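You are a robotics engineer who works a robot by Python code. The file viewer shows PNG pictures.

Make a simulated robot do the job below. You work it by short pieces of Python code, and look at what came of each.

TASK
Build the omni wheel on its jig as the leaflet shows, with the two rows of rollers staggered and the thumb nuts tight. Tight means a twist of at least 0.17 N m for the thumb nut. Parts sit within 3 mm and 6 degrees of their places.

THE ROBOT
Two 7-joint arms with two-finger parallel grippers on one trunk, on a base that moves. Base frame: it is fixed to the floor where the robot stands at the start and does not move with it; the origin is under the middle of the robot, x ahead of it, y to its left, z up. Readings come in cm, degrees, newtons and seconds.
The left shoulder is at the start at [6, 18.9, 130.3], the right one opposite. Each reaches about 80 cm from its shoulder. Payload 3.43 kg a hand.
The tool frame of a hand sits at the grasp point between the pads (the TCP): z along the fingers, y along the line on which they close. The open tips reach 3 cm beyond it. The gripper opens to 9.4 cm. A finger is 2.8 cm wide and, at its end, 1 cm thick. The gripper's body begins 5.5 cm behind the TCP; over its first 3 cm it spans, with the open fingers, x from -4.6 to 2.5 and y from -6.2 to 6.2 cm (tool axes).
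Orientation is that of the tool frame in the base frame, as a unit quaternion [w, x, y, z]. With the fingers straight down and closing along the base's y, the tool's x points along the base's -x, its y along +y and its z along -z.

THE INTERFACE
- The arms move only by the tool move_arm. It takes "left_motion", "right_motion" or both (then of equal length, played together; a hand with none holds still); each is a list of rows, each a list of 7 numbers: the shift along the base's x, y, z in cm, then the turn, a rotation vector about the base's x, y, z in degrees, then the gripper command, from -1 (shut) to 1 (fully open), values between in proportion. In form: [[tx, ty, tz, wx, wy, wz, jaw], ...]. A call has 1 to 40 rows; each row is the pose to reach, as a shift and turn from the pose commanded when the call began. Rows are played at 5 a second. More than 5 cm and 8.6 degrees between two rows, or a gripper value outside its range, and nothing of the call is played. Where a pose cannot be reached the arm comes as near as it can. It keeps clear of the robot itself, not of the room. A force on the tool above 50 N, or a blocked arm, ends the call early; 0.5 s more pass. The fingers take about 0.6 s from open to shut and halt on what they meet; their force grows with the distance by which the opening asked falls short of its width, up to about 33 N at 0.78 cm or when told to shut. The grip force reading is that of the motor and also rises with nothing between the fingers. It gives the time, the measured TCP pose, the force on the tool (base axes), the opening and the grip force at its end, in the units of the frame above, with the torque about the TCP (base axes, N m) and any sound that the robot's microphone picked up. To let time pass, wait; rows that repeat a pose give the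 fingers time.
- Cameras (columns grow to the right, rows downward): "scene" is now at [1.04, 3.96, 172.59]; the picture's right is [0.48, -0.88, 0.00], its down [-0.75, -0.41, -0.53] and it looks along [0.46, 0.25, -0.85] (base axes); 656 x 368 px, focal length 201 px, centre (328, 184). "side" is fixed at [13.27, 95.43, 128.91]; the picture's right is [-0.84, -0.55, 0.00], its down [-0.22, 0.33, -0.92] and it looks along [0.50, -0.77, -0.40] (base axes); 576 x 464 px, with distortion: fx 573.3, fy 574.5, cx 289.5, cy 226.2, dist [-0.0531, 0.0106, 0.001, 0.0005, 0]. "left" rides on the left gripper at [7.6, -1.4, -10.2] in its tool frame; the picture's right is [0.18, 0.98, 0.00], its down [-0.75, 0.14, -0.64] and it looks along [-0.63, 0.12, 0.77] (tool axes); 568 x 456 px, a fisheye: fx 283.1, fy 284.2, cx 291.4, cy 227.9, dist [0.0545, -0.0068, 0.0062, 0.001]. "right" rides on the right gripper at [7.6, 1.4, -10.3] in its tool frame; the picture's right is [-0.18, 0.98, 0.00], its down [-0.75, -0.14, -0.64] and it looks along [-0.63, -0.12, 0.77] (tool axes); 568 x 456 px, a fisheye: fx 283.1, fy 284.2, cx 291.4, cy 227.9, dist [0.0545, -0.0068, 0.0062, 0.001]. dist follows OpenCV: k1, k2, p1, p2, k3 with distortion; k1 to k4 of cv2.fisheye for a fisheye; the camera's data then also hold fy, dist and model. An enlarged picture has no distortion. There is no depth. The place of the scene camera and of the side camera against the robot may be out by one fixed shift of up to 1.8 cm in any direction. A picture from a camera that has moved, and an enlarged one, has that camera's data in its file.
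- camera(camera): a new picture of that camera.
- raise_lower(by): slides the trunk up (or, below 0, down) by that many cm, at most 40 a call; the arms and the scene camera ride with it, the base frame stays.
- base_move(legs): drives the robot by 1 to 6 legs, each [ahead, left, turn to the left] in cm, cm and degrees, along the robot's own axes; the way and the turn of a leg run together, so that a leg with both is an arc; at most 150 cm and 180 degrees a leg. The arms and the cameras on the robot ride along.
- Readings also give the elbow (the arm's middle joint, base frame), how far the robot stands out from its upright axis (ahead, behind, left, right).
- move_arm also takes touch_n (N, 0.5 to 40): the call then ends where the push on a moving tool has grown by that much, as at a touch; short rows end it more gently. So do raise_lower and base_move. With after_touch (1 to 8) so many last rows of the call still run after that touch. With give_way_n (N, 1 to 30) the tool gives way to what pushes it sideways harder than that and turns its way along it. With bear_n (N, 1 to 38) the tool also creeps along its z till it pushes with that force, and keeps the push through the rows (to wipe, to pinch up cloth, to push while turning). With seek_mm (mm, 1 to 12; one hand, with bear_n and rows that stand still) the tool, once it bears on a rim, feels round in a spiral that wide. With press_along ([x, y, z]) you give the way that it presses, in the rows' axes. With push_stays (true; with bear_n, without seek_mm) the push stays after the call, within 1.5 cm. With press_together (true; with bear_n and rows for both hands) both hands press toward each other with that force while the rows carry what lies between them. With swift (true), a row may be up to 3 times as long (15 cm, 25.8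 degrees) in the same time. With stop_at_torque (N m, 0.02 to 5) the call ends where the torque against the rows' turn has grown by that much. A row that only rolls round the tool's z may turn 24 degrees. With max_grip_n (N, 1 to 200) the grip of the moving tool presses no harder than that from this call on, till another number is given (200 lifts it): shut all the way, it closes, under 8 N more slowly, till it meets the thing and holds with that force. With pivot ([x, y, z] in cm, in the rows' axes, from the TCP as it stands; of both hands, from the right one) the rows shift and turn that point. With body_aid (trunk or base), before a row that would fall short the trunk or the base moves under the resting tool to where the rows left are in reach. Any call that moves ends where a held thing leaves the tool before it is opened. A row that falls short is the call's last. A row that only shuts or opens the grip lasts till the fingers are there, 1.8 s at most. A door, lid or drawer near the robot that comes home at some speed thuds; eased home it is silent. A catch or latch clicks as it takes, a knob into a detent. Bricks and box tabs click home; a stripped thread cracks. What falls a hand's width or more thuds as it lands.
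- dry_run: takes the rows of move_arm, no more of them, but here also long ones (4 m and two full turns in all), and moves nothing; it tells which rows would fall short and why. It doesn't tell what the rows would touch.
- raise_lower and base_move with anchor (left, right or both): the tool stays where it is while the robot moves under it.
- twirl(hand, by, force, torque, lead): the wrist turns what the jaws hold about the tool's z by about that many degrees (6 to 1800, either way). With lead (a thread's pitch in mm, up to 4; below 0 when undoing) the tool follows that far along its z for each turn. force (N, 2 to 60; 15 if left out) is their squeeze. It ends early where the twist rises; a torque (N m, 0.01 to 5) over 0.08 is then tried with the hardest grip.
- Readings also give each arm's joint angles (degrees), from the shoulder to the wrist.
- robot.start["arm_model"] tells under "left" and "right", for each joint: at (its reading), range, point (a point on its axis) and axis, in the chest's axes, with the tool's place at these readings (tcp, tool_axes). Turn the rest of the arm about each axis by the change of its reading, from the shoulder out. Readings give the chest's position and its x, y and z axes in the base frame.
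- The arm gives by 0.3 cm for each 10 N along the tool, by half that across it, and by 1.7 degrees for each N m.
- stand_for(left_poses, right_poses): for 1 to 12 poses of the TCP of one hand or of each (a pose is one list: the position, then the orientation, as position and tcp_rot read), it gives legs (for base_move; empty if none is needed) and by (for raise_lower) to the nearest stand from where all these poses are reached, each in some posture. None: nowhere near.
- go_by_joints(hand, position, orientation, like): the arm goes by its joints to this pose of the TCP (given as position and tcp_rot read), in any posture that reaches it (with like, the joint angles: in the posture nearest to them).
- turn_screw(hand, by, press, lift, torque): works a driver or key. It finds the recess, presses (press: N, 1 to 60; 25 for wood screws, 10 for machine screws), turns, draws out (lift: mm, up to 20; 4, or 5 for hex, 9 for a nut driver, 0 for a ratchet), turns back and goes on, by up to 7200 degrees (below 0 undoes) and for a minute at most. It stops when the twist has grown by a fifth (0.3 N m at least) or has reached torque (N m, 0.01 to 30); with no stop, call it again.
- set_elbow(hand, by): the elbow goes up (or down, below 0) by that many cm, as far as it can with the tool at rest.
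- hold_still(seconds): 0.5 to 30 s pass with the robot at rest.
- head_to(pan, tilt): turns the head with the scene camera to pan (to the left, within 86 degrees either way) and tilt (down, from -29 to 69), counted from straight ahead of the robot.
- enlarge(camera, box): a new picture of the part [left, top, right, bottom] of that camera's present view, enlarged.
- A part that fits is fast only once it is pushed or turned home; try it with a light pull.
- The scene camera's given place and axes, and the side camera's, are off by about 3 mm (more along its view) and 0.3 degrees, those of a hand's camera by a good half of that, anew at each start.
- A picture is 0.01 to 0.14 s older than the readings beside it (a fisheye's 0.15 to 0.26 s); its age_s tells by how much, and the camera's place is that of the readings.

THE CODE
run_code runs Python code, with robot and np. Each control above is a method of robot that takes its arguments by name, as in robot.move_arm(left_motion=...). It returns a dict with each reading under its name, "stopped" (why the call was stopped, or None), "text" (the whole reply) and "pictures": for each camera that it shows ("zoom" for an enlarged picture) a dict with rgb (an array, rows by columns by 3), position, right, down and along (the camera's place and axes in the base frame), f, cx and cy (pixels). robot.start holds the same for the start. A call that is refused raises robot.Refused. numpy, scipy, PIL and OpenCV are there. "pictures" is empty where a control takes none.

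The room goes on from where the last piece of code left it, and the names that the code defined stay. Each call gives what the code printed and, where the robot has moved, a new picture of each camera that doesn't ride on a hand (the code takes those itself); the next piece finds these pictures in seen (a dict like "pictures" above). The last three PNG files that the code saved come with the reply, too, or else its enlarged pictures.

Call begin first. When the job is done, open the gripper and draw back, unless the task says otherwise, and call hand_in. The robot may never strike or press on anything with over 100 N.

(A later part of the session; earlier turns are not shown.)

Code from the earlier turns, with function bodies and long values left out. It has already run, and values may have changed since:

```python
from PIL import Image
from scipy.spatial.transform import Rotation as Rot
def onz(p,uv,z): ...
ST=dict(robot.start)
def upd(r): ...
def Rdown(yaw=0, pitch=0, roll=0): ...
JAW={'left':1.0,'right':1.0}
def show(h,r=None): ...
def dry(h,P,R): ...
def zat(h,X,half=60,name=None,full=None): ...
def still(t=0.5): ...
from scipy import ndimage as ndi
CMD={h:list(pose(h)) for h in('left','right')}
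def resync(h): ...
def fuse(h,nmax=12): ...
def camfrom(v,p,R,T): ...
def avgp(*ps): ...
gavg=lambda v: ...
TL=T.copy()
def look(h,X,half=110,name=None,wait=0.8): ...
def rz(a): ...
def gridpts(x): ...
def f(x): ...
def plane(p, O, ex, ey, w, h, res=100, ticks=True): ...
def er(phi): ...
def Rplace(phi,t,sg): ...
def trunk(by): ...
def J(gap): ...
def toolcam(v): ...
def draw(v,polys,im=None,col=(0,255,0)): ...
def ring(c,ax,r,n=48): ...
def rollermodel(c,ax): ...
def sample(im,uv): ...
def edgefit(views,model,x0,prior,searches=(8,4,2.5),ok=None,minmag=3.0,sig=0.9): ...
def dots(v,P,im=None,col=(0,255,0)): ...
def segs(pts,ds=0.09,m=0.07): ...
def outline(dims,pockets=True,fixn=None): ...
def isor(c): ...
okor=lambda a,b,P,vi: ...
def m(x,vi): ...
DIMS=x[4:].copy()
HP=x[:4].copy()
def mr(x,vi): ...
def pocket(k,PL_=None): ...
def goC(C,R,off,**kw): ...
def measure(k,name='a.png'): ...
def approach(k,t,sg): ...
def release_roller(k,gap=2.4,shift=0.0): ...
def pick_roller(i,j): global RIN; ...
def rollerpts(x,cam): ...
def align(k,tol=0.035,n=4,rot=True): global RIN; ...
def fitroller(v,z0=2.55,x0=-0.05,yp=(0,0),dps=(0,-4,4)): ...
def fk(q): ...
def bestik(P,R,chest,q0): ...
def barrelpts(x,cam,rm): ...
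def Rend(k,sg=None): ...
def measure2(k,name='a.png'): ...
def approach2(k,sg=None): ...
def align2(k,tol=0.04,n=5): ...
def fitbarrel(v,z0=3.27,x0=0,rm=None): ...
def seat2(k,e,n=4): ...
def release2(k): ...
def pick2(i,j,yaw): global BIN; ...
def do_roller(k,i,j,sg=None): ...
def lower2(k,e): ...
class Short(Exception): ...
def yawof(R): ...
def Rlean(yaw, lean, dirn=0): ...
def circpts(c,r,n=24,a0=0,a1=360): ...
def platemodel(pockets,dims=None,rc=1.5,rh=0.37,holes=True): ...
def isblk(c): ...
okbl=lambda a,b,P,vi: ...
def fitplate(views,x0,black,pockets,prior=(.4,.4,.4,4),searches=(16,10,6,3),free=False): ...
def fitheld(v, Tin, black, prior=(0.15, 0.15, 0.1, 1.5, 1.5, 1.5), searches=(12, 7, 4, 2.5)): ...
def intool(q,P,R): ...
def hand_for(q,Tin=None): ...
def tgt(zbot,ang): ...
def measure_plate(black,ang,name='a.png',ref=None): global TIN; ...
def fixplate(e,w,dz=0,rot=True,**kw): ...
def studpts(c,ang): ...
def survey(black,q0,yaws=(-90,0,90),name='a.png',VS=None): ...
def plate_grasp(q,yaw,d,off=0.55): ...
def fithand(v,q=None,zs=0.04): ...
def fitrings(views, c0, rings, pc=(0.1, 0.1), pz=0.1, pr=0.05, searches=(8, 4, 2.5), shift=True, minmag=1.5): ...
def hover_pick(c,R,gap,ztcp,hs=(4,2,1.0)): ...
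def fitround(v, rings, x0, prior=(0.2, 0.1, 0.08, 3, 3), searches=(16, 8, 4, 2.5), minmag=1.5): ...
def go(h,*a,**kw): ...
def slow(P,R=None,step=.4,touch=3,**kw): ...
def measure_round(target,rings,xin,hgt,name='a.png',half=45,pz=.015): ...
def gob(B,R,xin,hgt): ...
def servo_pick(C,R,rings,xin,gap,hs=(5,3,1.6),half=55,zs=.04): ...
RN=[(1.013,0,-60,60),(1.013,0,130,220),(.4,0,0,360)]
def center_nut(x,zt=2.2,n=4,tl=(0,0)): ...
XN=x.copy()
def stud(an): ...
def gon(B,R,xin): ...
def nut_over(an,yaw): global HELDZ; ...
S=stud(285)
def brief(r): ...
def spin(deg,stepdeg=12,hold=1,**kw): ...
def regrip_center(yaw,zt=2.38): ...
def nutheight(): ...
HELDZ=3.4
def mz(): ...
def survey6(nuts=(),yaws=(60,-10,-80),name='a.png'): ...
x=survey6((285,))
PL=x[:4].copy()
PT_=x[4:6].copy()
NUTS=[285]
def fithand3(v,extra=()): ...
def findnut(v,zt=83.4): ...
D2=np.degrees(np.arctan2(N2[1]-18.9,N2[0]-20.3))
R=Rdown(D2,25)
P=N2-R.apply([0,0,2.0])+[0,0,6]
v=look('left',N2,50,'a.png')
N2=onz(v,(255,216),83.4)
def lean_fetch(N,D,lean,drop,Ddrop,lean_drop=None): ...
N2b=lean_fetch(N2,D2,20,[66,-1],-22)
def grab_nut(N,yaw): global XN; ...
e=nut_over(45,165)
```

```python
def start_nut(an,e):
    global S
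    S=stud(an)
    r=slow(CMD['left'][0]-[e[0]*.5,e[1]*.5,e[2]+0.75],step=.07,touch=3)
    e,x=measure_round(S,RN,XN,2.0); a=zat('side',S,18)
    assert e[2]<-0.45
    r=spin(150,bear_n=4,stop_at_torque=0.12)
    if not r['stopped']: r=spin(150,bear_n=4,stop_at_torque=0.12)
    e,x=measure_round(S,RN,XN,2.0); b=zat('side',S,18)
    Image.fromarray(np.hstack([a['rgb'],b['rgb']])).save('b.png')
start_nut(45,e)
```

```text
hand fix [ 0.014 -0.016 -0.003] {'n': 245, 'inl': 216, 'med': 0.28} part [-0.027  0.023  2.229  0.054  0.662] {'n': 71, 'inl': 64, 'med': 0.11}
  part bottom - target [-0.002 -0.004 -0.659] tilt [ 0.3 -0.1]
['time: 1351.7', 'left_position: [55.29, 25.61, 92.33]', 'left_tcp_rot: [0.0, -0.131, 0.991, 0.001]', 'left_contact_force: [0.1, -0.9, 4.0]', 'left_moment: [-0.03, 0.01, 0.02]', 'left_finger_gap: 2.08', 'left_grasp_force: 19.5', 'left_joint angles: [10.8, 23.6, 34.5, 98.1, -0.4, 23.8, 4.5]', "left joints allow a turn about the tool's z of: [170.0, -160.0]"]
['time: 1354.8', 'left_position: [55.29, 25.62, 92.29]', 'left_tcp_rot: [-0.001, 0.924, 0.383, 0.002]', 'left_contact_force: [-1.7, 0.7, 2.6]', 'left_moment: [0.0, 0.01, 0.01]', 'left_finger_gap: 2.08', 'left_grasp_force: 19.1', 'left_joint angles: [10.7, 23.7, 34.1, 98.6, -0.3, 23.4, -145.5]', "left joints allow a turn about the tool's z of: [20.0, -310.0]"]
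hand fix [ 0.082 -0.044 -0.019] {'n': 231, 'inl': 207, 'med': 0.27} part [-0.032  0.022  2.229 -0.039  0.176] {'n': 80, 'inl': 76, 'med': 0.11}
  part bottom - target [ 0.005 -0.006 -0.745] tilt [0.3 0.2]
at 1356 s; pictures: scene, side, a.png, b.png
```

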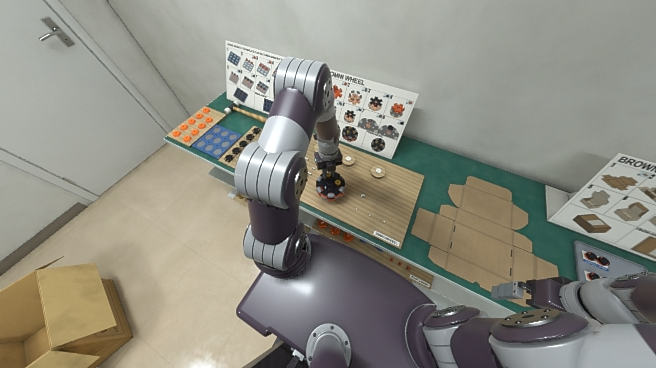

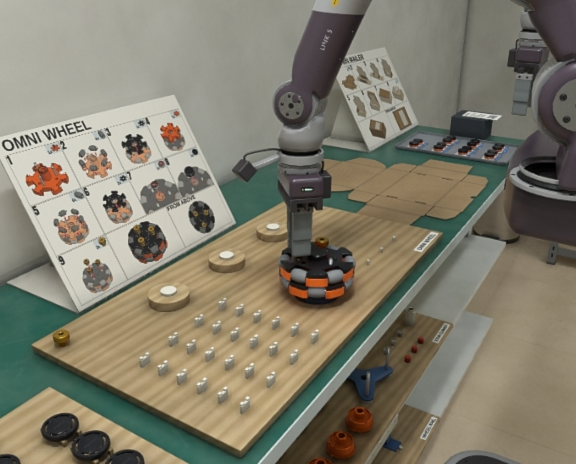

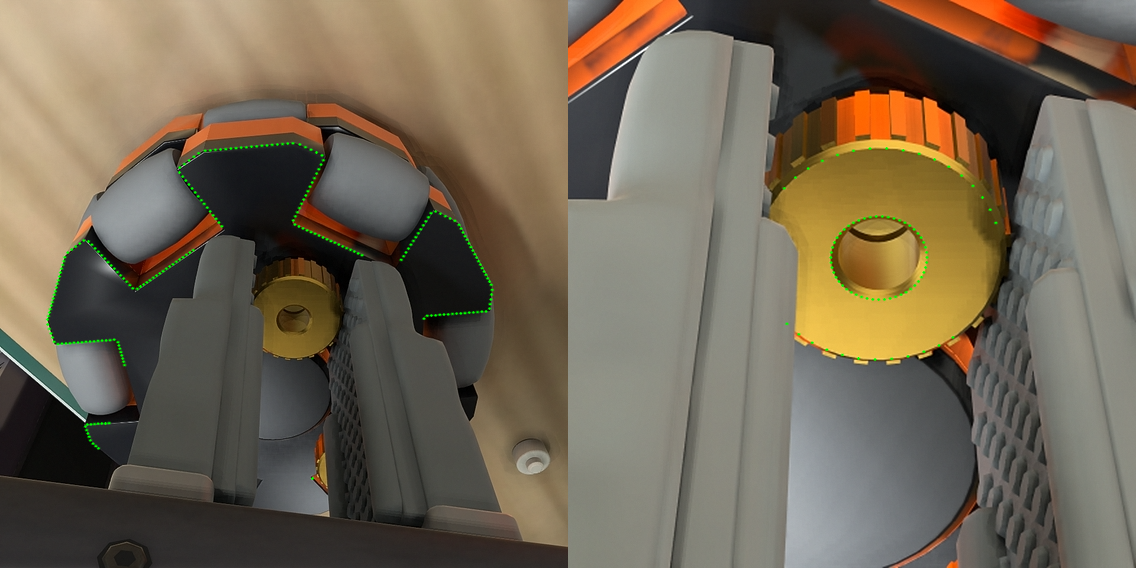

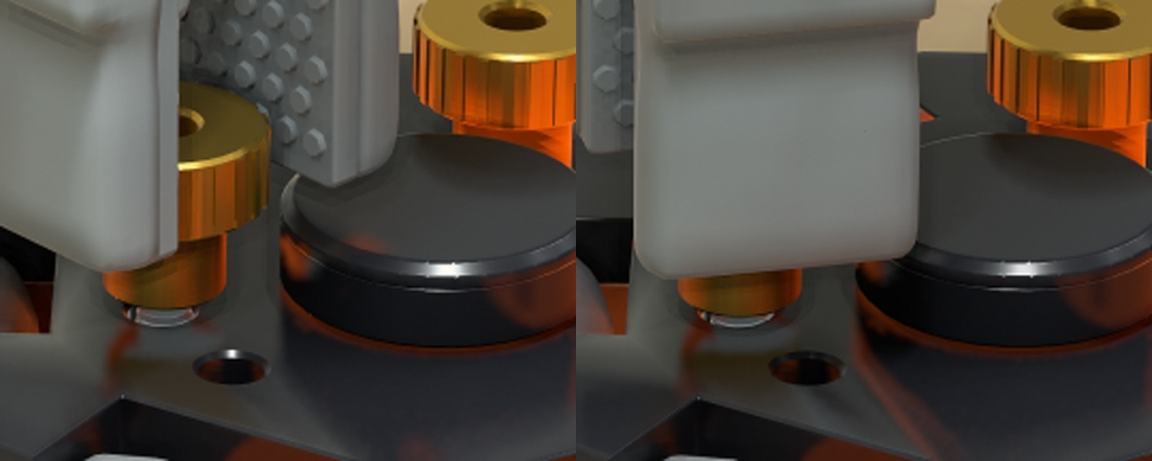

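```python
def leave_nut():
    go('left',None,None,jaw=J(3.2),hold=3,quiet=True); still(.5)
    slow(CMD['left'][0]+[0,0,2],step=.4,touch=8); go('left',CMD['left'][0]+[0,0,4],None,hold=1,quiet=True); still(.5); resync('left')
leave_nut(); NUTS=[285,45]
a=zat('side',np.r_[HP[:2],88.5],28,'b.png')
go('left',None,Rdown(-50),quiet=True)
N3=np.array([75.6,55.6,83.4]); D3=np.degrees(np.arctan2(N3[1]-18.9,N3[0]-20.3)); print(D3)
go('left',[60,42,98],Rdown(D3,12),quiet=True)
for lean in (30,35,40):
    R=Rdown(D3,lean); P=N3-R.apply([0,0,2.0])
    print(lean,[(cz,round(bestik(P,R,np.array([14.3,0,cz]),[33,60,10,60,0,20,0])[0]),round(bestik(P+[0,0,6],R,np.array([14.3,0,cz]),[33,60,10,60,0,20,0])[0])) for cz in(108,112,116.4)],dry('left',P,R)[:200])
R=Rdown(D3,30); go('left',N3-R.apply([0,0,2.0])+[0,0,7]-4*er(D3),R,jaw=J(4),hold=2); v=look('left',N3,50,'a.png'); print(findnut(v),ST['left_joint angles'])
```

```text
33.57035232302443
30 [(108, 29, 24), (112, 31, 28), (116.4, 32, 31)] every row is in reach
35 [(108, 39, 34), (112, 41, 37), (116.4, 41, 40)] every row is in reach
40 [(108, 47, 43), (112, 47, 46), (116.4, 44, 48)] every row is in reach
left p [71.36 52.82 92.03] ypr [ 33.81 -29.66  -0.05] F [-0.7, 0.5, 0.1] M [0.01, -0.01, -0.01] gap 3.96 g 0.1 stop: None t 1367.7
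[75.665 55.778 83.4  ] [33.6, 54.7, 20.6, 58.5, -0.3, 16.5, 0.6]
at 1368 s; pictures: scene, side, b.png, a.png
```

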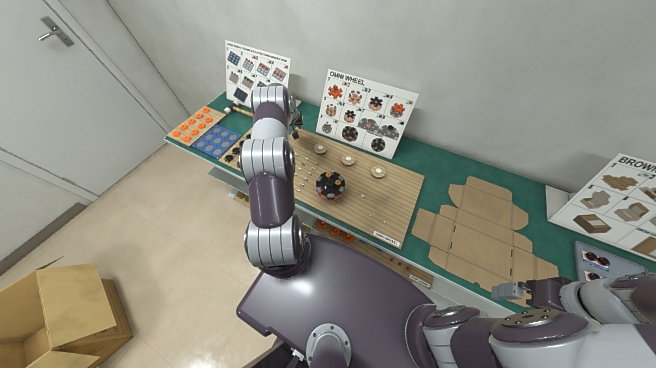

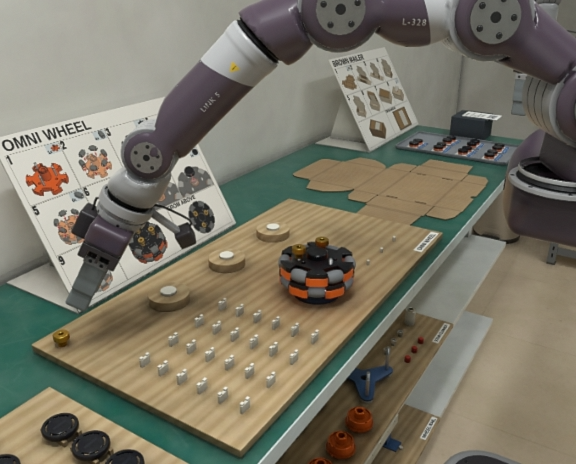

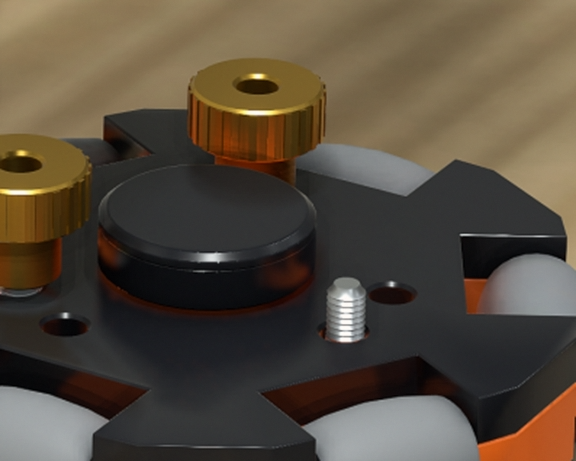

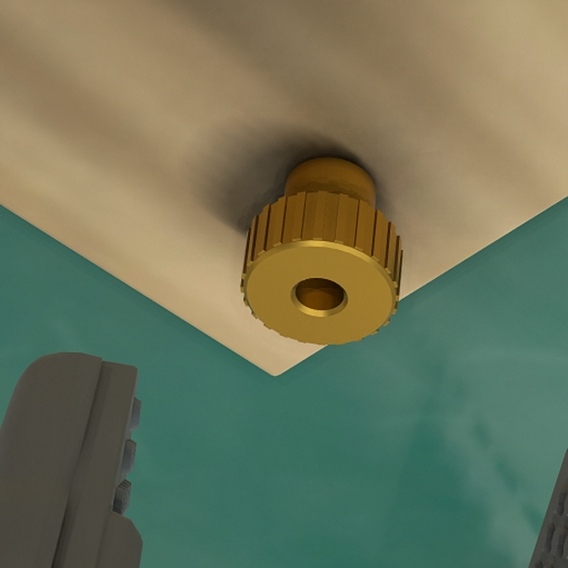

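```python
N3=onz(v,(319,297),83.4); print(N3)
def lean_fetch2(N,D,lean,drop,Ddrop):
    R=Rdown(D,lean); dn=R.inv().apply([0,0,-1]); xin=np.array([0,.025,2.5])-0.45*dn
    x,im0=servo_pick(N,R,RN,xin,3.6,hs=(4,2.6,1.7),half=45,zs=.06)
    go('left',None,None,jaw=-1,hold=3,max_grip_n=20); still(.5); assert 1.95<ST['left_finger_gap']<2.25
    slow(CMD['left'][0]+[0,0,1.5],step=.3)
    go('left',CMD['left'][0]+[0,0,7]-4*er(D),None,step=2,hold=1,quiet=True)
    u=look('left',CMD['left'][0]+R.apply(x[:3]),45)
    x,info,im=fitround(u,RN,x,prior=(.2,.05,.1,3,3)); print('in hand',x,info); assert info['inl']>40
    Image.fromarray(np.hstack([im0,im])).save('a.png')
    Rn=Rot.from_rotvec([x[3],x[4],0],degrees=True); R2=Rdown(Ddrop)*Rn.inv()
    T=np.r_[drop,83.4]
    go('left',[drop[0]-2,drop[1]+4,95],Rdown(10),step=2,astep=4,quiet=True)
    go('left',None,Rdown(Ddrop),quiet=True)
    go('left',T-R2.apply(x[:3])+[0,0,7],R2,step=2,astep=4,hold=1,quiet=True); still(.5); resync('left'); print(ST['left_joint angles'])
    for h_ in(3,1.5,.5):
        r=slow(T-R2.apply(x[:3])+[0,0,h_],R2); still(.5); fuse('left'); assert not r['stopped']
    print(ST['left_joint angles'])
    r=slow(T-R2.apply(x[:3])-[0,0,.3],R2,step=.07,touch=2); assert r['stopped']
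    C=CMD['left'][0]+CMD['left'][1].apply(x[:3])
    go('left',None,None,jaw=J(3.4),hold=3,quiet=True); still(.5)
    slow(CMD['left'][0]+[0,0,3],step=.4)
    return np.r_[C[:2],83.4]
N3b=lean_fetch2(N3,D3,30,[65,30.5],-55); print(N3b)
zat('side',N3b,22,'b.png');
```

```text
[75.877 55.96  83.4  ]
hover [ 0.745 -0.025  3.477 -0.095 29.927] {'n': 79, 'inl': 78, 'med': 0.09} [33.8, 75.1, 11.3, 39.7, 0.7, 23.8, -1.0]
seen off by [-0.053 -0.115  0.023]
at grip [-0.172  0.067  2.058  0.16  30.034] {'n': 80, 'inl': 80, 'med': 0.16}
left p [75.01 55.05 85.14] ypr [ 33.65 -29.82   0.56] F [-0.5, -0.3, -0.5] M [-0.02, 0.04, 0.01] gap 3.58 g 0.1 stop: None t 1379.9
left p [75.02 55.08 85.15] ypr [ 33.58 -30.07   0.51] F [1.0, -0.6, -0.5] M [0.01, -0.02, -0.02] gap 2.1 g 19.2 stop: None t 1381.4
in hand [-0.212  0.036  2.014  0.49  29.844] {'n': 78, 'inl': 78, 'med': 0.1}
[28.7, 36.4, 35.1, 75.6, 50.1, 40.2, -124.8]
[28.8, 45.8, 37.8, 68.3, 54.5, 37.4, -130.7]
left p [64.39 31.37 85.14] ypr [-54.93 -29.84   0.37] F [0.3, -0.7, 0.0] M [0.04, -0.03, 0.0] gap 2.1 g 19.1 stop: stopped in row 9 (left hand): the force on the tool changed by as much as was asked; the commanded pose now lies on the row's line, as far along as the tool got t 1402.1
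[65.112 30.427 83.4  ]
at 1406 s; pictures: scene, side, a.png, b.png
```

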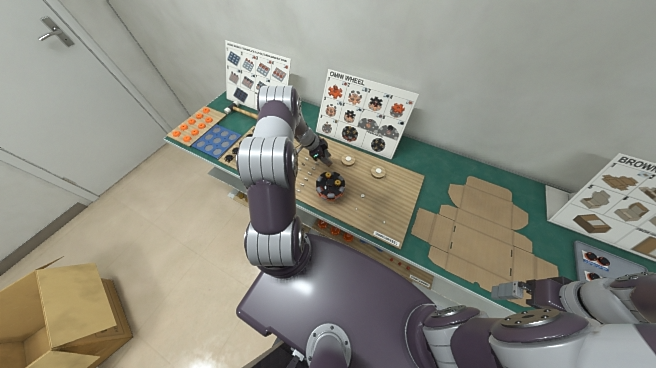

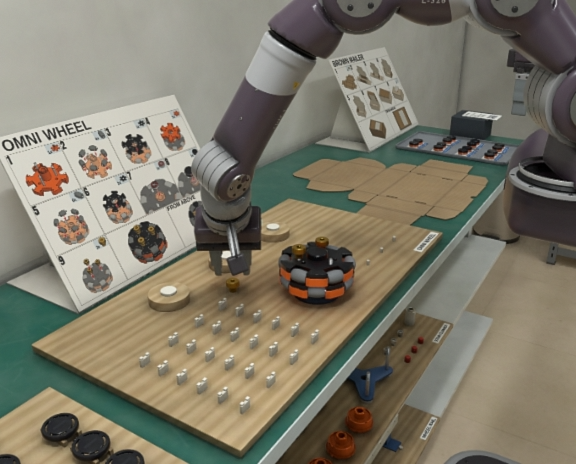

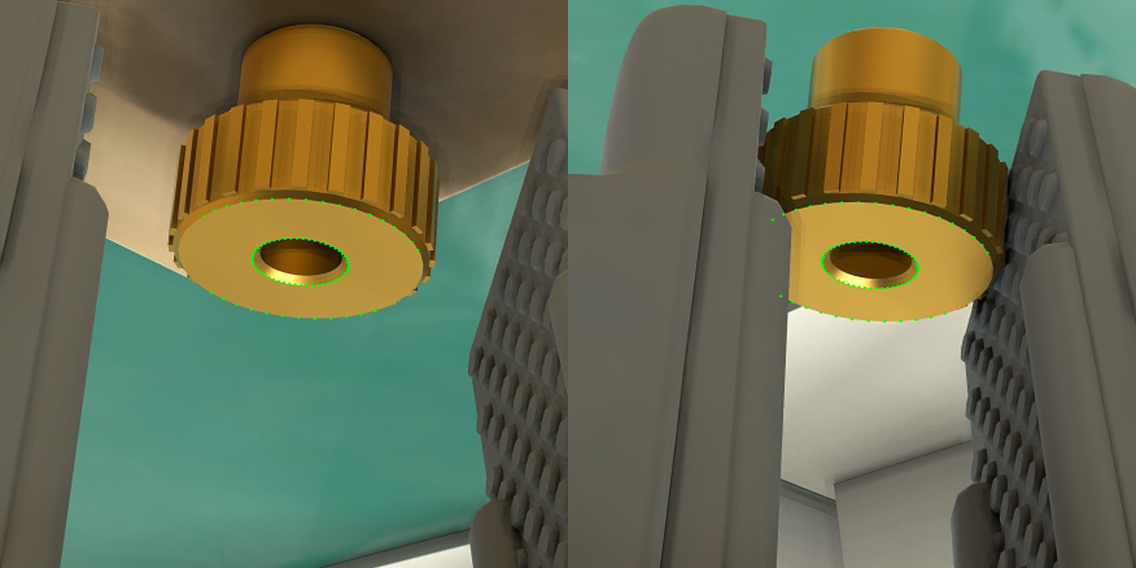

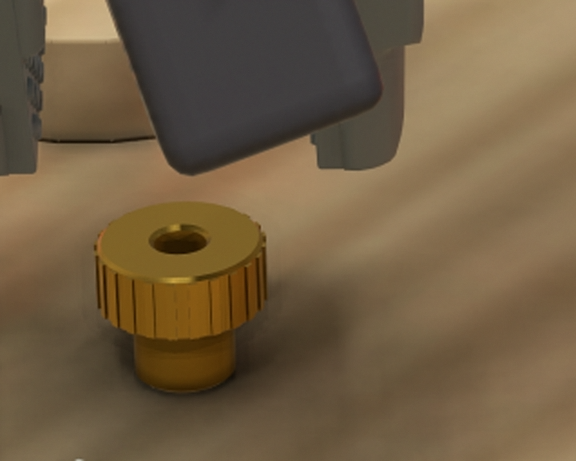

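```python
grab_nut(N3b,80)
e=nut_over(165,165)
```

```text
hover [-0.203  0.085  3.583  0.018 -0.058] {'n': 80, 'inl': 80, 'med': 0.12} [14.4, 48.0, 25.9, 71.8, -0.1, 34.3, 65.9]
seen off by [-0.066  0.228  0.019]
at grip [ 0.065  0.097  2.134  0.031 -0.013] {'n': 80, 'inl': 80, 'med': 0.11}
left p [65.1  30.67 85.53] ypr [80.18  0.09  0.07] F [0.1, -0.1, 0.4] M [-0.04, -0.02, -0.01] gap 3.39 g 0.1 stop: None t 1422.7
[-0.029  0.025  2.221  0.014  0.03 ] {'n': 80, 'inl': 80, 'med': 0.09}
left p [64.82 30.45 85.59] ypr [80.18  0.1   0.24] F [0.1, -0.1, 0.3] M [0.03, -0.01, 0.01] gap 2.08 g 19.1 stop: None t 1425.9
left p [59.38 29.05 98.26] ypr [80.18  0.1   0.24] F [0.6, -0.4, 0.4] M [-0.01, 0.0, 0.0] gap 2.08 g 19.0 stop: None t 1430.2
in hand [-0.087  0.024  2.218  0.181  0.459] {'n': 74, 'inl': 69, 'med': 0.08}
hand fix [-0.008 -0.056 -0.027] {'n': 276, 'inl': 236, 'med': 0.3} part [-0.092  0.027  2.218  0.061 -0.099] {'n': 71, 'inl': 57, 'med': 0.23}
  part bottom - target [0.108 0.072 0.237] tilt [-0.  -0.1]
hand fix [ 0.022 -0.006  0.011] {'n': 281, 'inl': 239, 'med': 0.3} part [-0.088  0.024  2.217  0.191  0.229] {'n': 73, 'inl': 59, 'med': 0.23}
  part bottom - target [-0.033 -0.009  0.171] tilt [ 0.3 -0.1]
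[10.3, 14.0, 39.3, 108.2, 1.2, 18.3, 153.5]
at 1442 s; pictures: scene, side, a.png, b.png
```

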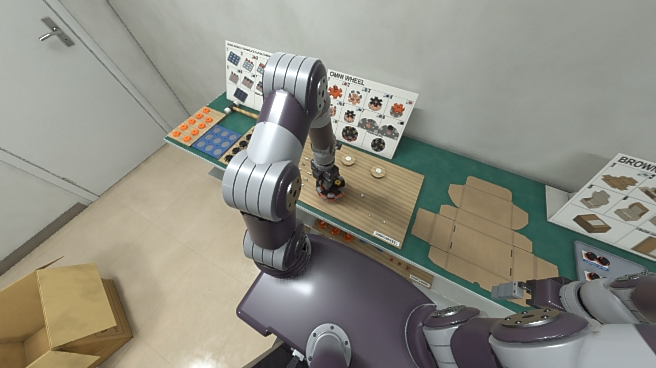

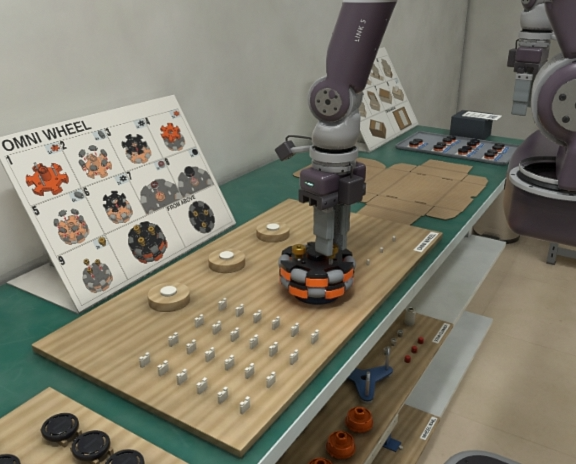

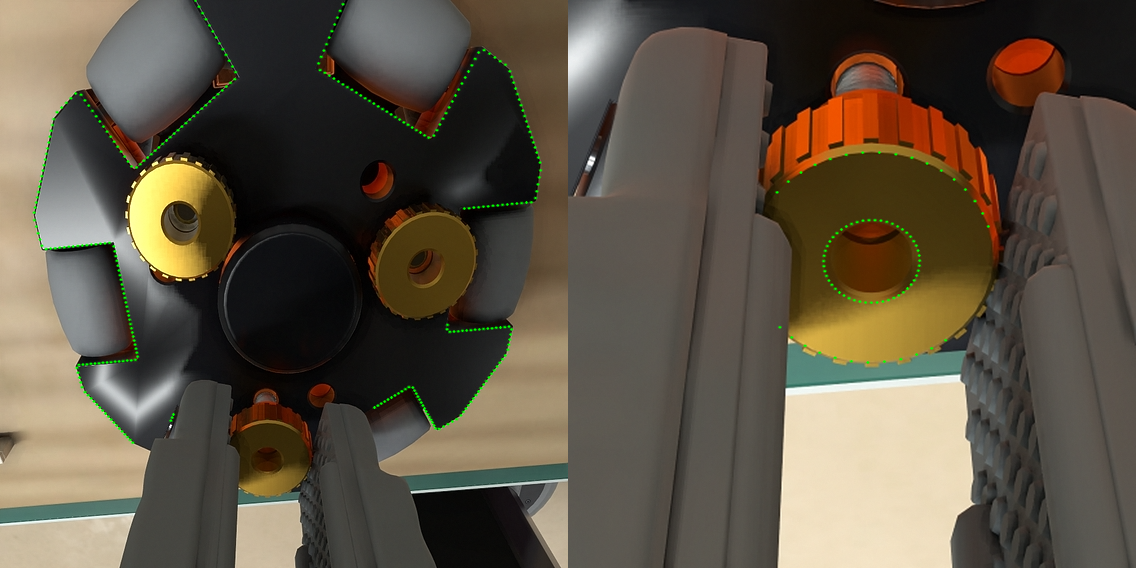

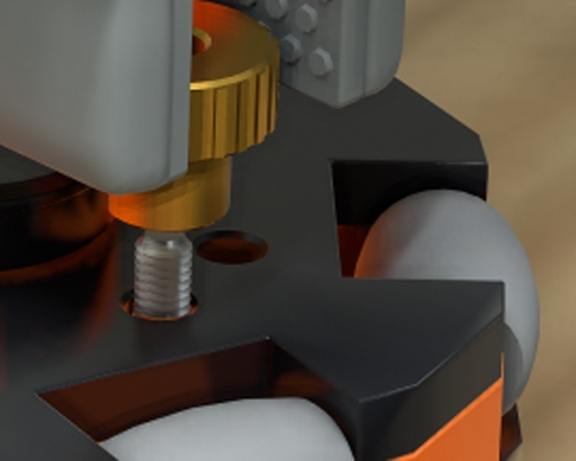

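```python
import inspect
print(e)
show('left')
print({k:v for k,v in ST.items() if k not in ('pictures','text')})
```

```text
[-0.033 -0.009  0.171]
left p [50.36 24.16 93.06] ypr [165.07   0.14   0.21] F [0.7, 0.6, -0.4] M [-0.02, -0.01, 0.03] gap 2.08 g 19.4 stop: None t 1442.0
{'stopped': None, 'time': 1442.0, 'left_position': [50.36, 24.16, 93.06], 'left_tcp_rot': [0.002, 0.992, -0.13, 0.001], 'left_contact_force': [0.7, 0.6, -0.4], 'left_moment': [-0.02, -0.01, 0.03], 'left_finger_gap': 2.08, 'left_grasp_force': 19.4, 'left_joint angles': [10.3, 14.0, 39.3, 108.2, 1.2, 18.3, 153.5], 'left_elbow': [38.36, 22.0, 138.69], 'right_position': [36.16, -34.95, 106.16], 'right_tcp_rot': [0.001, 0.0, 1.0, 0.002], 'right_contact_force': [0.7, -1.0, 0.0], 'right_moment': [0.02, 0.0, -0.03], 'right_finger_gap': 9.39, 'right_grasp_force': 0.1, 'right_joint angles': [45.8, 1.1, 4.1, 142.5, 0.5, 32.4, -46.2], 'right_elbow': [23.83, -22.77, 147.52], 'trunk travel left (down, up)': [-73.5, 25.5], 'robot x, y, heading': [14.51, 0.08, 0.0], 'stands out': [46.4, 24.6, 29.6, 41.2], 'chest position': [14.37, -0.06, 116.34], 'chest axes': [[1.0, 0.0001, -0.0008], [-0.0001, 1.0, 0.0002], [0.0008, -0.0002, 1.0]], 'head pan, tilt': [28.7, 58.1], 'arm_model': {'left': {'at': [42.04, 7.39, 14.52, 123.34, -0.02, 34.75, -42.03], 'range': [[-129.0, 129.0], [-18.0, 155.0], [-26.0, 95.0], [2.0, 147.0], [-164.0, 164.0], [-115.0, 55.0], [-172.0, 172.0]], 'point': [[5.88, 18.74, -9.93], [5.87, 18.73, 0.07], [7.37, 20.07, 15.82], [14.14, 26.18, 29.26], [19.93, 31.4, 24.14], [27.73, 38.44, 9.05], [27.74, 38.45, 2.05]], 'axis': [[-0.001, -0.0012, 1.0], [-0.6697, 0.7426, 0.0002], [-0.6697, 0.7426, 0.0002], [-0.6697, 0.7426, 0.0002], [-0.4241, -0.3827, 0.8208], [-0.6695, 0.7429, 0.0004], [-0.0009, -0.0014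, 1.0]], 'slides': [False, False, False, False, False, False, False], 'tcp': [27.75, 38.47, -11.45], 'tool_axes': [[-1.0, 0.0, -0.0009], [0.0, 1.0, 0.0014], [0.0009, 0.0014, -1.0]]}, 'right': {'at': [-36.79, 33.5, 9.51, 113.79, 0.02, 23.17, 36.77], 'range': [[-129.0, 129.0], [-18.0, 155.0], [-26.0, 95.0], [2.0, 147.0], [-164.0, 164.0], [-115.0, 55.0], [-172.0, 172.0]], 'point': [[5.88, -19.03, -9.98], [5.87, -19.04, 0.02], [12.87, -13.81, 13.27], [23.57, -5.82, 22.54], [28.86, -1.86, 15.96], [34.67, 2.5, -0.94], [34.68, 2.51, -7.94]], 'axis': [[0.001, 0.0012, -1.0], [-0.5989, 0.8008, 0.0004], [-0.5989, 0.8008, 0.0004], [-0.5989, 0.8008, 0.0004], [0.3163, 0.2369, -0.9186], [-0.5986, 0.801, 0.0005], [0.0012, 0.0015, -1.0]], 'slides': [False, False, False, False, False, False, False], 'tcp': [34.7, 2.53, -21.44], 'tool_axes': [[-1.0, -0.0001, -0.0012], [-0.0001, 1.0, 0.0015], [0.0012, 0.0015, -1.0]]}}, "right joints allow a turn about the tool's z of": [210.0, -120.0], 'left hand out of reach, approached as far as the arm can': 'row 1', "left joints allow a turn about the tool's z of": [320.0, -10.0], 'left_mean force': [0.15, -0.22, -0.14], 'right_mean force': [0.09, 0.0, 0.21], 'stopped in row 3 (left hand)': "the force on the tool changed by as much as was asked; the commanded pose now lies on the row's line, as far along as the tool got", 'stopped in row 4 (left hand)': "the force on the tool changed by as much as was asked; the commanded pose now lies on the row's line, as far along as the tool got", 'stopped in row 7 (left hand)': "the force on the tool changed by as much as was asked; the commanded pose now lies on the row's line, as far along as the tool got", 'stopped in row 9 (left hand)': "the force on the tool changed by as much as was asked; the commanded pose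 now lies on the row's line, as far along as the tool got", 'stopped in row 5 (left hand)': "the force on the tool changed by as much as was asked; the commanded pose now lies on the row's line, as far along as the tool got", 'stopped in row 8 (left hand)': "the force on the tool changed by as much as was asked; the commanded pose now lies on the row's line, as far along as the tool got", 'stopped in row 19 (left hand)': "the force on the tool changed by as much as was asked; the commanded pose now lies on the row's line, as far along as the tool got", 'stopped in row 11 (left hand)': "the force on the tool changed by as much as was asked; the commanded pose now lies on the row's line, as far along as the tool got", 'stopped in row 17 (left hand)': "the force on the tool changed by as much as was asked; the commanded pose now lies on the row's line, as far along as the tool got", 'heard': 'snap', 'stopped in row 14 (left hand)': "the force on the tool changed by as much as was asked; the commanded pose now lies on the row's line, as far along as the tool got", 'stopped in row 15 (left hand)': "the force on the tool changed by as much as was asked; the commanded pose now lies on the row's line, as far along as the tool got", 'fingers rolled': 1080.0, 'strokes': 7}
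at 1442 s; pictures: none, as the robot has not moved
```

```python
x=start_nut(165,e)
show('left')
```

```text
left p [50.36 24.27 92.36] ypr [165.07   0.14   0.21] F [-1.6, -2.3, 1.7] M [-0.02, 0.01, -0.03] gap 2.08 g 19.1 stop: stopped in row 15 (left hand): the force on the tool changed by as much as was asked; the commanded pose now lies on the row's line, as far along as the tool got t 1445.4
hand fix [ 0.046 -0.053 -0.039] {'n': 287, 'inl': 237, 'med': 0.31} part [-0.084  0.029  2.218  0.182 -0.23 ] {'n': 72, 'inl': 53, 'med': 0.22}
  part bottom - target [-0.023 -0.006 -0.655] tilt [-0.1  0. ]
['time: 1449.2', 'left_position: [50.33, 24.2, 92.38]', 'left_tcp_rot: [-0.003, -0.132, 0.991, -0.004]', 'left_contact_force: [-2.4, -2.4, 4.9]', 'left_moment: [-0.06, 0.03, -0.02]', 'left_finger_gap: 2.08', 'left_grasp_force: 18.9', 'left_joint angles: [10.5, 15.0, 40.7, 106.9, 1.4, 17.6, 3.5]', "left joints allow a turn about the tool's z of: [170.0, -160.0]"]
['time: 1452.5', 'left_position: [50.51, 24.19, 92.48]', 'left_tcp_rot: [0.004, 0.925, 0.38, -0.007]', 'left_contact_force: [0.3, 3.0, 4.9]', 'left_moment: [0.03, -0.01, 0.03]', 'left_finger_gap: 2.08', 'left_grasp_force: 18.5', 'left_joint angles: [10.6, 14.1, 42.9, 104.8, 2.0, 18.9, -147.9]', "left joints allow a turn about the tool's z of: [20.0, -320.0]"]
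hand fix [-0.012  0.074 -0.141] {'n': 266, 'inl': 240, 'med': 0.19} part [-0.095  0.031  2.217  0.153  0.673] {'n': 79, 'inl': 78, 'med': 0.13}
  part bottom - target [-0.022 -0.044 -0.769] tilt [-0.3 -0.1]
left p [50.51 24.19 92.48] ypr [-135.44   -0.92    0.12] F [0.9, 0.7, 4.4] M [0.06, 0.02, -0.02] gap 2.08 g 18.9 stop: None t 1453.3
at 1453 s; pictures: scene, side, a.png, b.png
```

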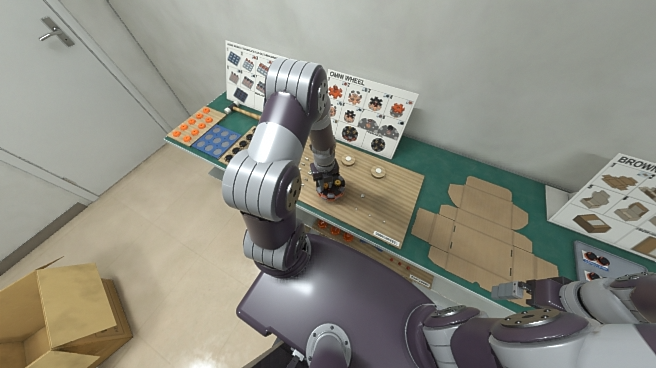

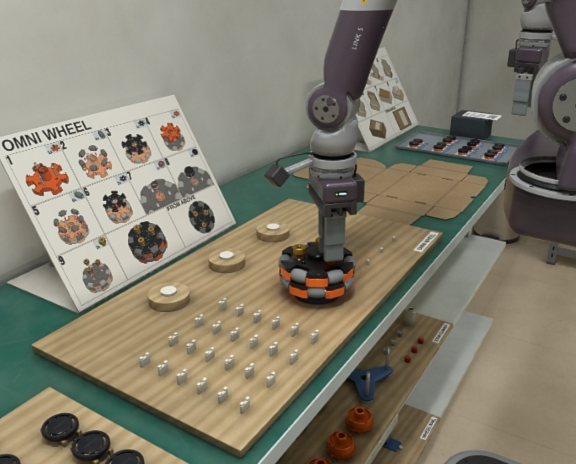

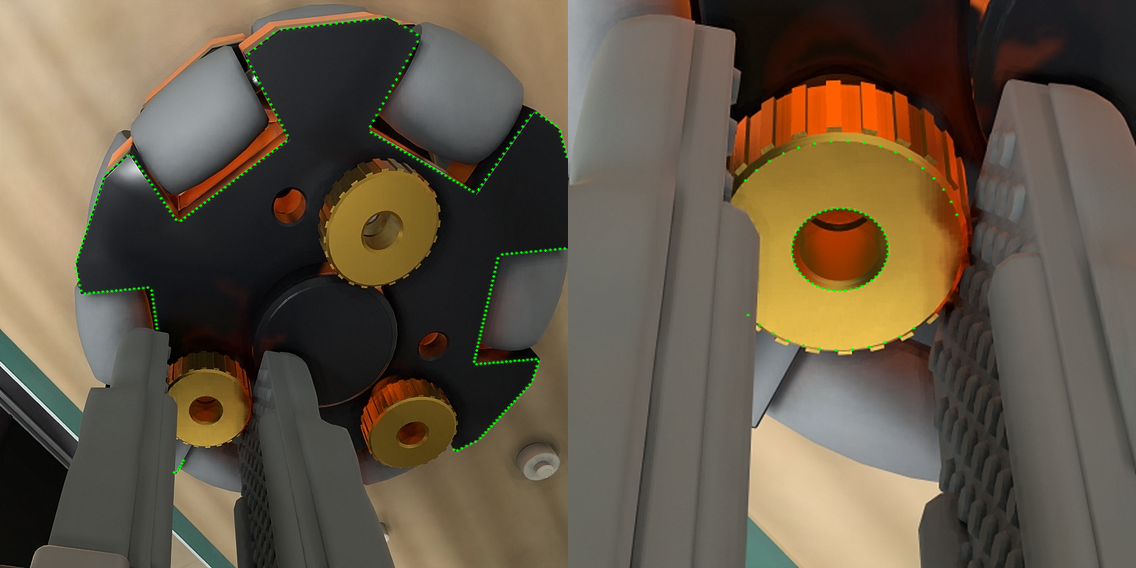

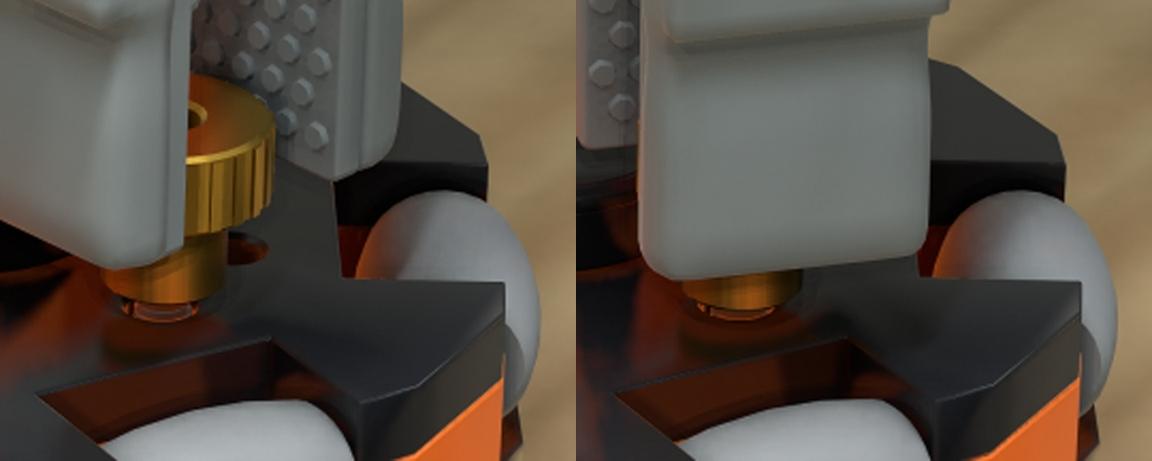

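```python
NUTS=[285,45,165]
p0=CMD['left'][0].copy(); print(p0, ST['left_position'])
r=slow(p0+[0,0,.45],step=.04,touch=9); show('left'); still(.6); print(ST['left_mean force'],ST['left_position'])
a=zat('side',np.r_[stud(165)[:2],88.6],22,'b.png')
```

```text
[50.51 24.19 92.48] [50.51, 24.19, 92.48]
left p [50.44 24.32 92.39] ypr [-135.08   -0.81    0.16] F [0.8, 0.7, -5.1] M [0.05, -0.05, 0.01] gap 2.08 g 19.0 stop: None t 1456.0
[1.56, -0.11, -4.79] [50.43, 24.32, 92.39]
at 1457 s; pictures: scene, side, b.png
```

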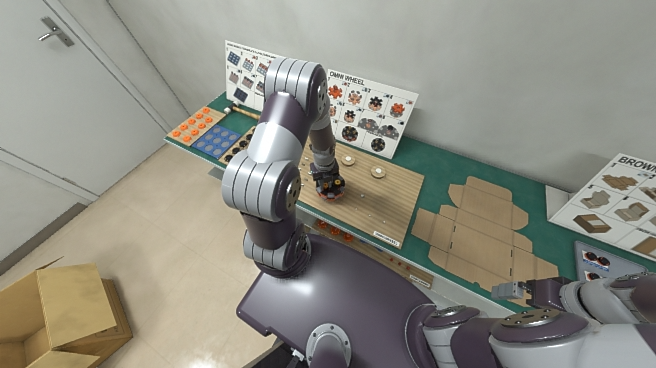

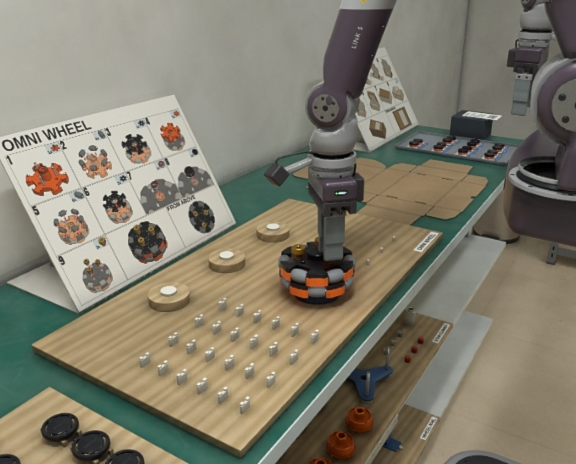

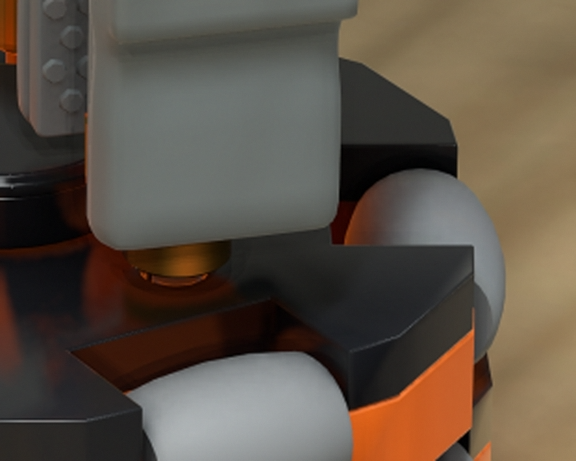

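```python
r=slow(p0+[-.06,.06,.15],step=.1,touch=12); still(.6); print(ST['left_mean force'],ST['left_position'])
r=robot.twirl(hand='left',by=720,force=15,torque=.2,lead=1.0); upd(r); resync('left'); JAW['left']=J(ST['left_finger_gap']); print(r['text'][:200]); print(r['stopped'], r.get('fingers rolled'), r.get('strokes'), r.get('heard'))
print([l for l in r['text'].split('\n') if not l.startswith(('right','left_','chest','stands','robot','trunk','head'))])
show('left')
a=zat('side',np.r_[stud(165)[:2],88.6],22,'b.png')
```

```text
[0.62, -1.54, -1.98] [50.32, 24.27, 92.24]
time: 1502.0
left_position: [50.55, 24.36, 92.13]
left_tcp_rot: [0.003, 0.926, 0.377, -0.014]
left_contact_force: [-0.1, -0.4, 0.1]
left_mean force: [0.17, -0.13, -0.32]
left_moment: [0.0, 0.04, 0.02]
None 720.0 5 None
['time: 1502.0', 'fingers rolled: 720.0', 'strokes: 5']
left p [50.55 24.36 92.13] ypr [-135.69   -1.62   -0.29] F [-0.1, -0.4, 0.1] M [0.0, 0.04, 0.02] gap 3.29 g 0.1 stop: None t 1502.0
at 1502 s; pictures: scene, side, b.png
```

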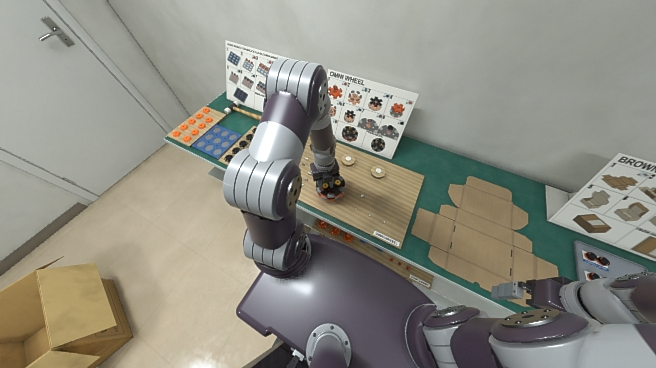

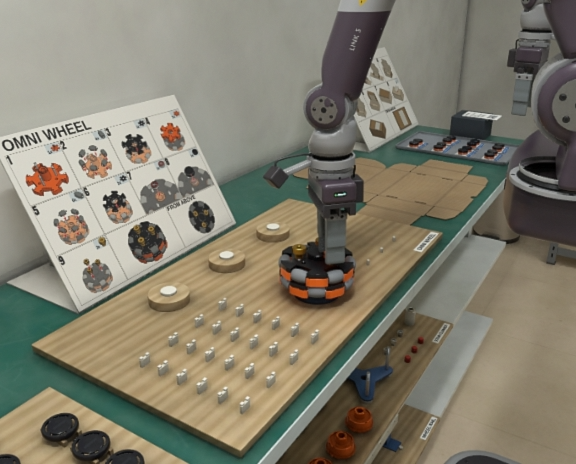

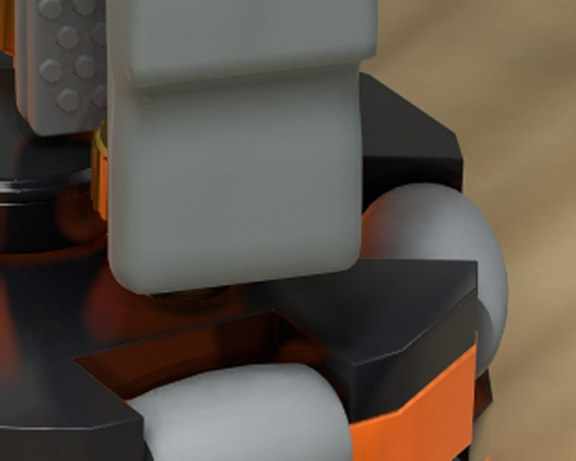

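```python
leave_nut()
x=survey6((285,45,165))
a=zat('side',np.r_[HP[:2],87.0],48,'b.png')
```

```text
plate [53.279 23.478 87.888 30.341  0.329  0.633] studs [53.251 23.45  -0.025] {'n': 1703, 'inl': 1480, 'med': 0.24}
nut 285 [54.022 20.588 89.79 ] above plate 1.939
nut 45 [55.353 25.629 90.087] above plate 2.187
nut 165 [50.324 24.257 89.883] above plate 1.970
at 1520 s; pictures: scene, side, a.png, b.png
```

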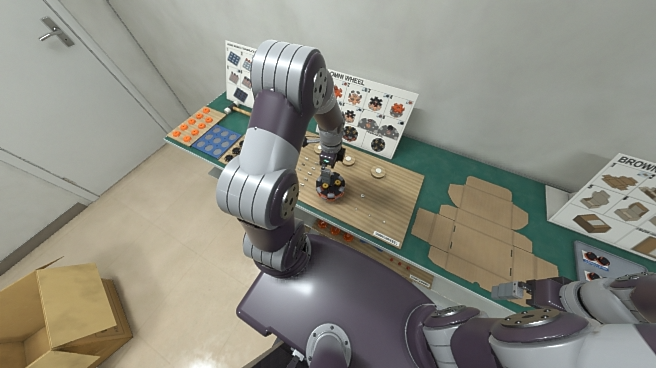

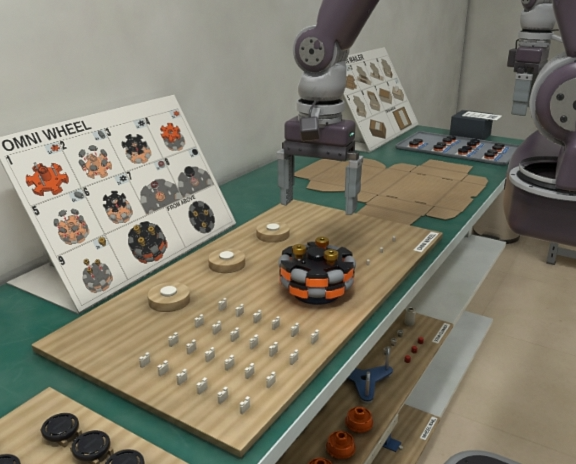

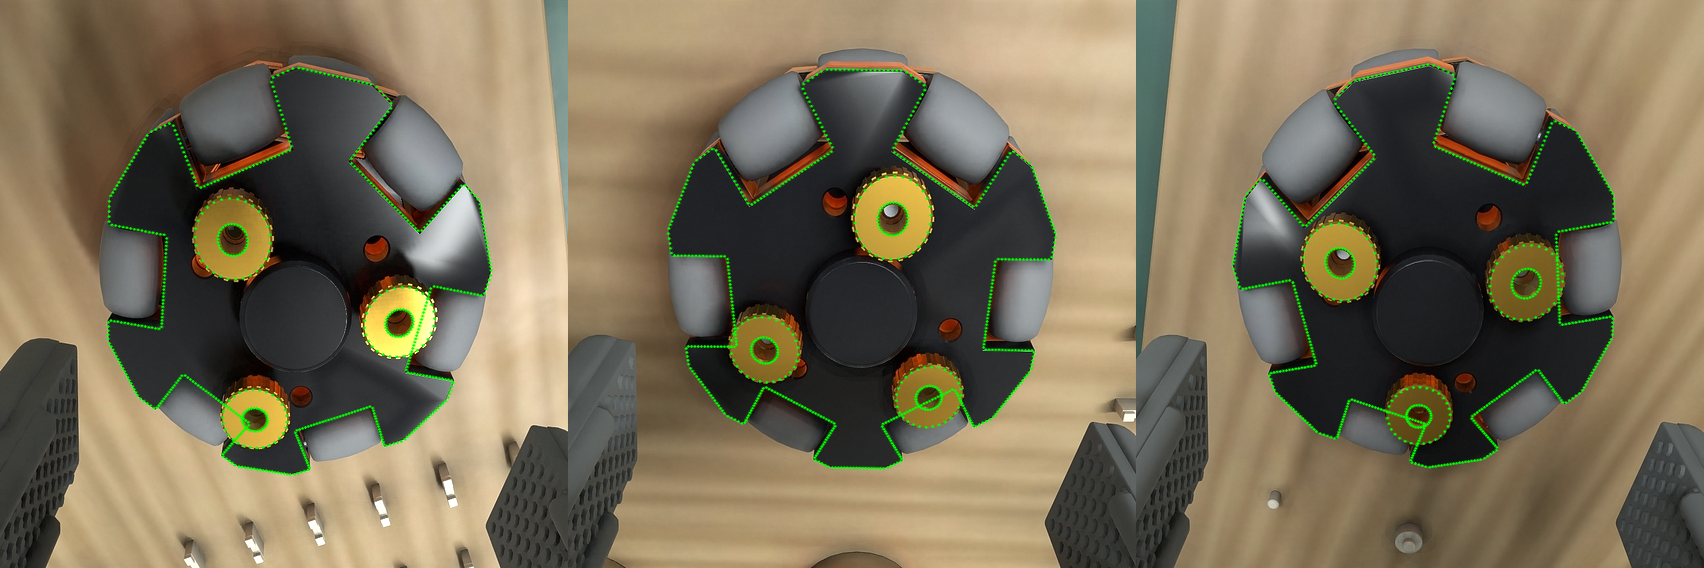

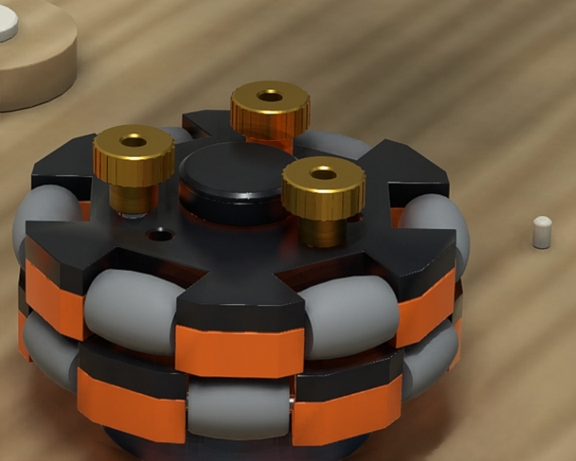

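```python
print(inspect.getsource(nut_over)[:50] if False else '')
def to_nut(an,yaw,ztop,zt=2.38):
    global S
    S=stud(an)
    p=CMD['left'][0].copy()
    if p[2]<96: go('left',[p[0],p[1],96.5],None,hold=1,quiet=True)
    go('left',[S[0],S[1],96.5],Rdown(yaw),jaw=J(3.0),hold=1,quiet=True)
    slow([S[0],S[1],ztop+3.3],step=.4,touch=4); still(.5); fuse('left')
    u=look('left',CMD['left'][0]+CMD['left'][1].apply([0,0,3.3]),45)
    x,info,im=fitround(u,RN,[0,.025,3.3,0,0],prior=(.2,.2,.25,.3,.3),searches=(24,14,8,4,2.5)); print(x,info); assert info['inl']>45
    im0=im
    x=center_nut(x,zt); show('left')
    return x
x=to_nut(45,60,90.087,2.3)
a=zat('side',np.r_[stud(45)[:2],88.9],24,'b.png')
```

```text
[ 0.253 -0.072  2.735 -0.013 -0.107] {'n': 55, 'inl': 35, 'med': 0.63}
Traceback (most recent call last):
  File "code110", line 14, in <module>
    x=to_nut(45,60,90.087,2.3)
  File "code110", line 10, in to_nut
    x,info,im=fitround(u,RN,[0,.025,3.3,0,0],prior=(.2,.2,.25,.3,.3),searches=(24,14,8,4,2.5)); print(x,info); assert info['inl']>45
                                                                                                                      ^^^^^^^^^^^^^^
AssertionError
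at 1528 s; pictures: scene, side, 2372_zoom.png
```

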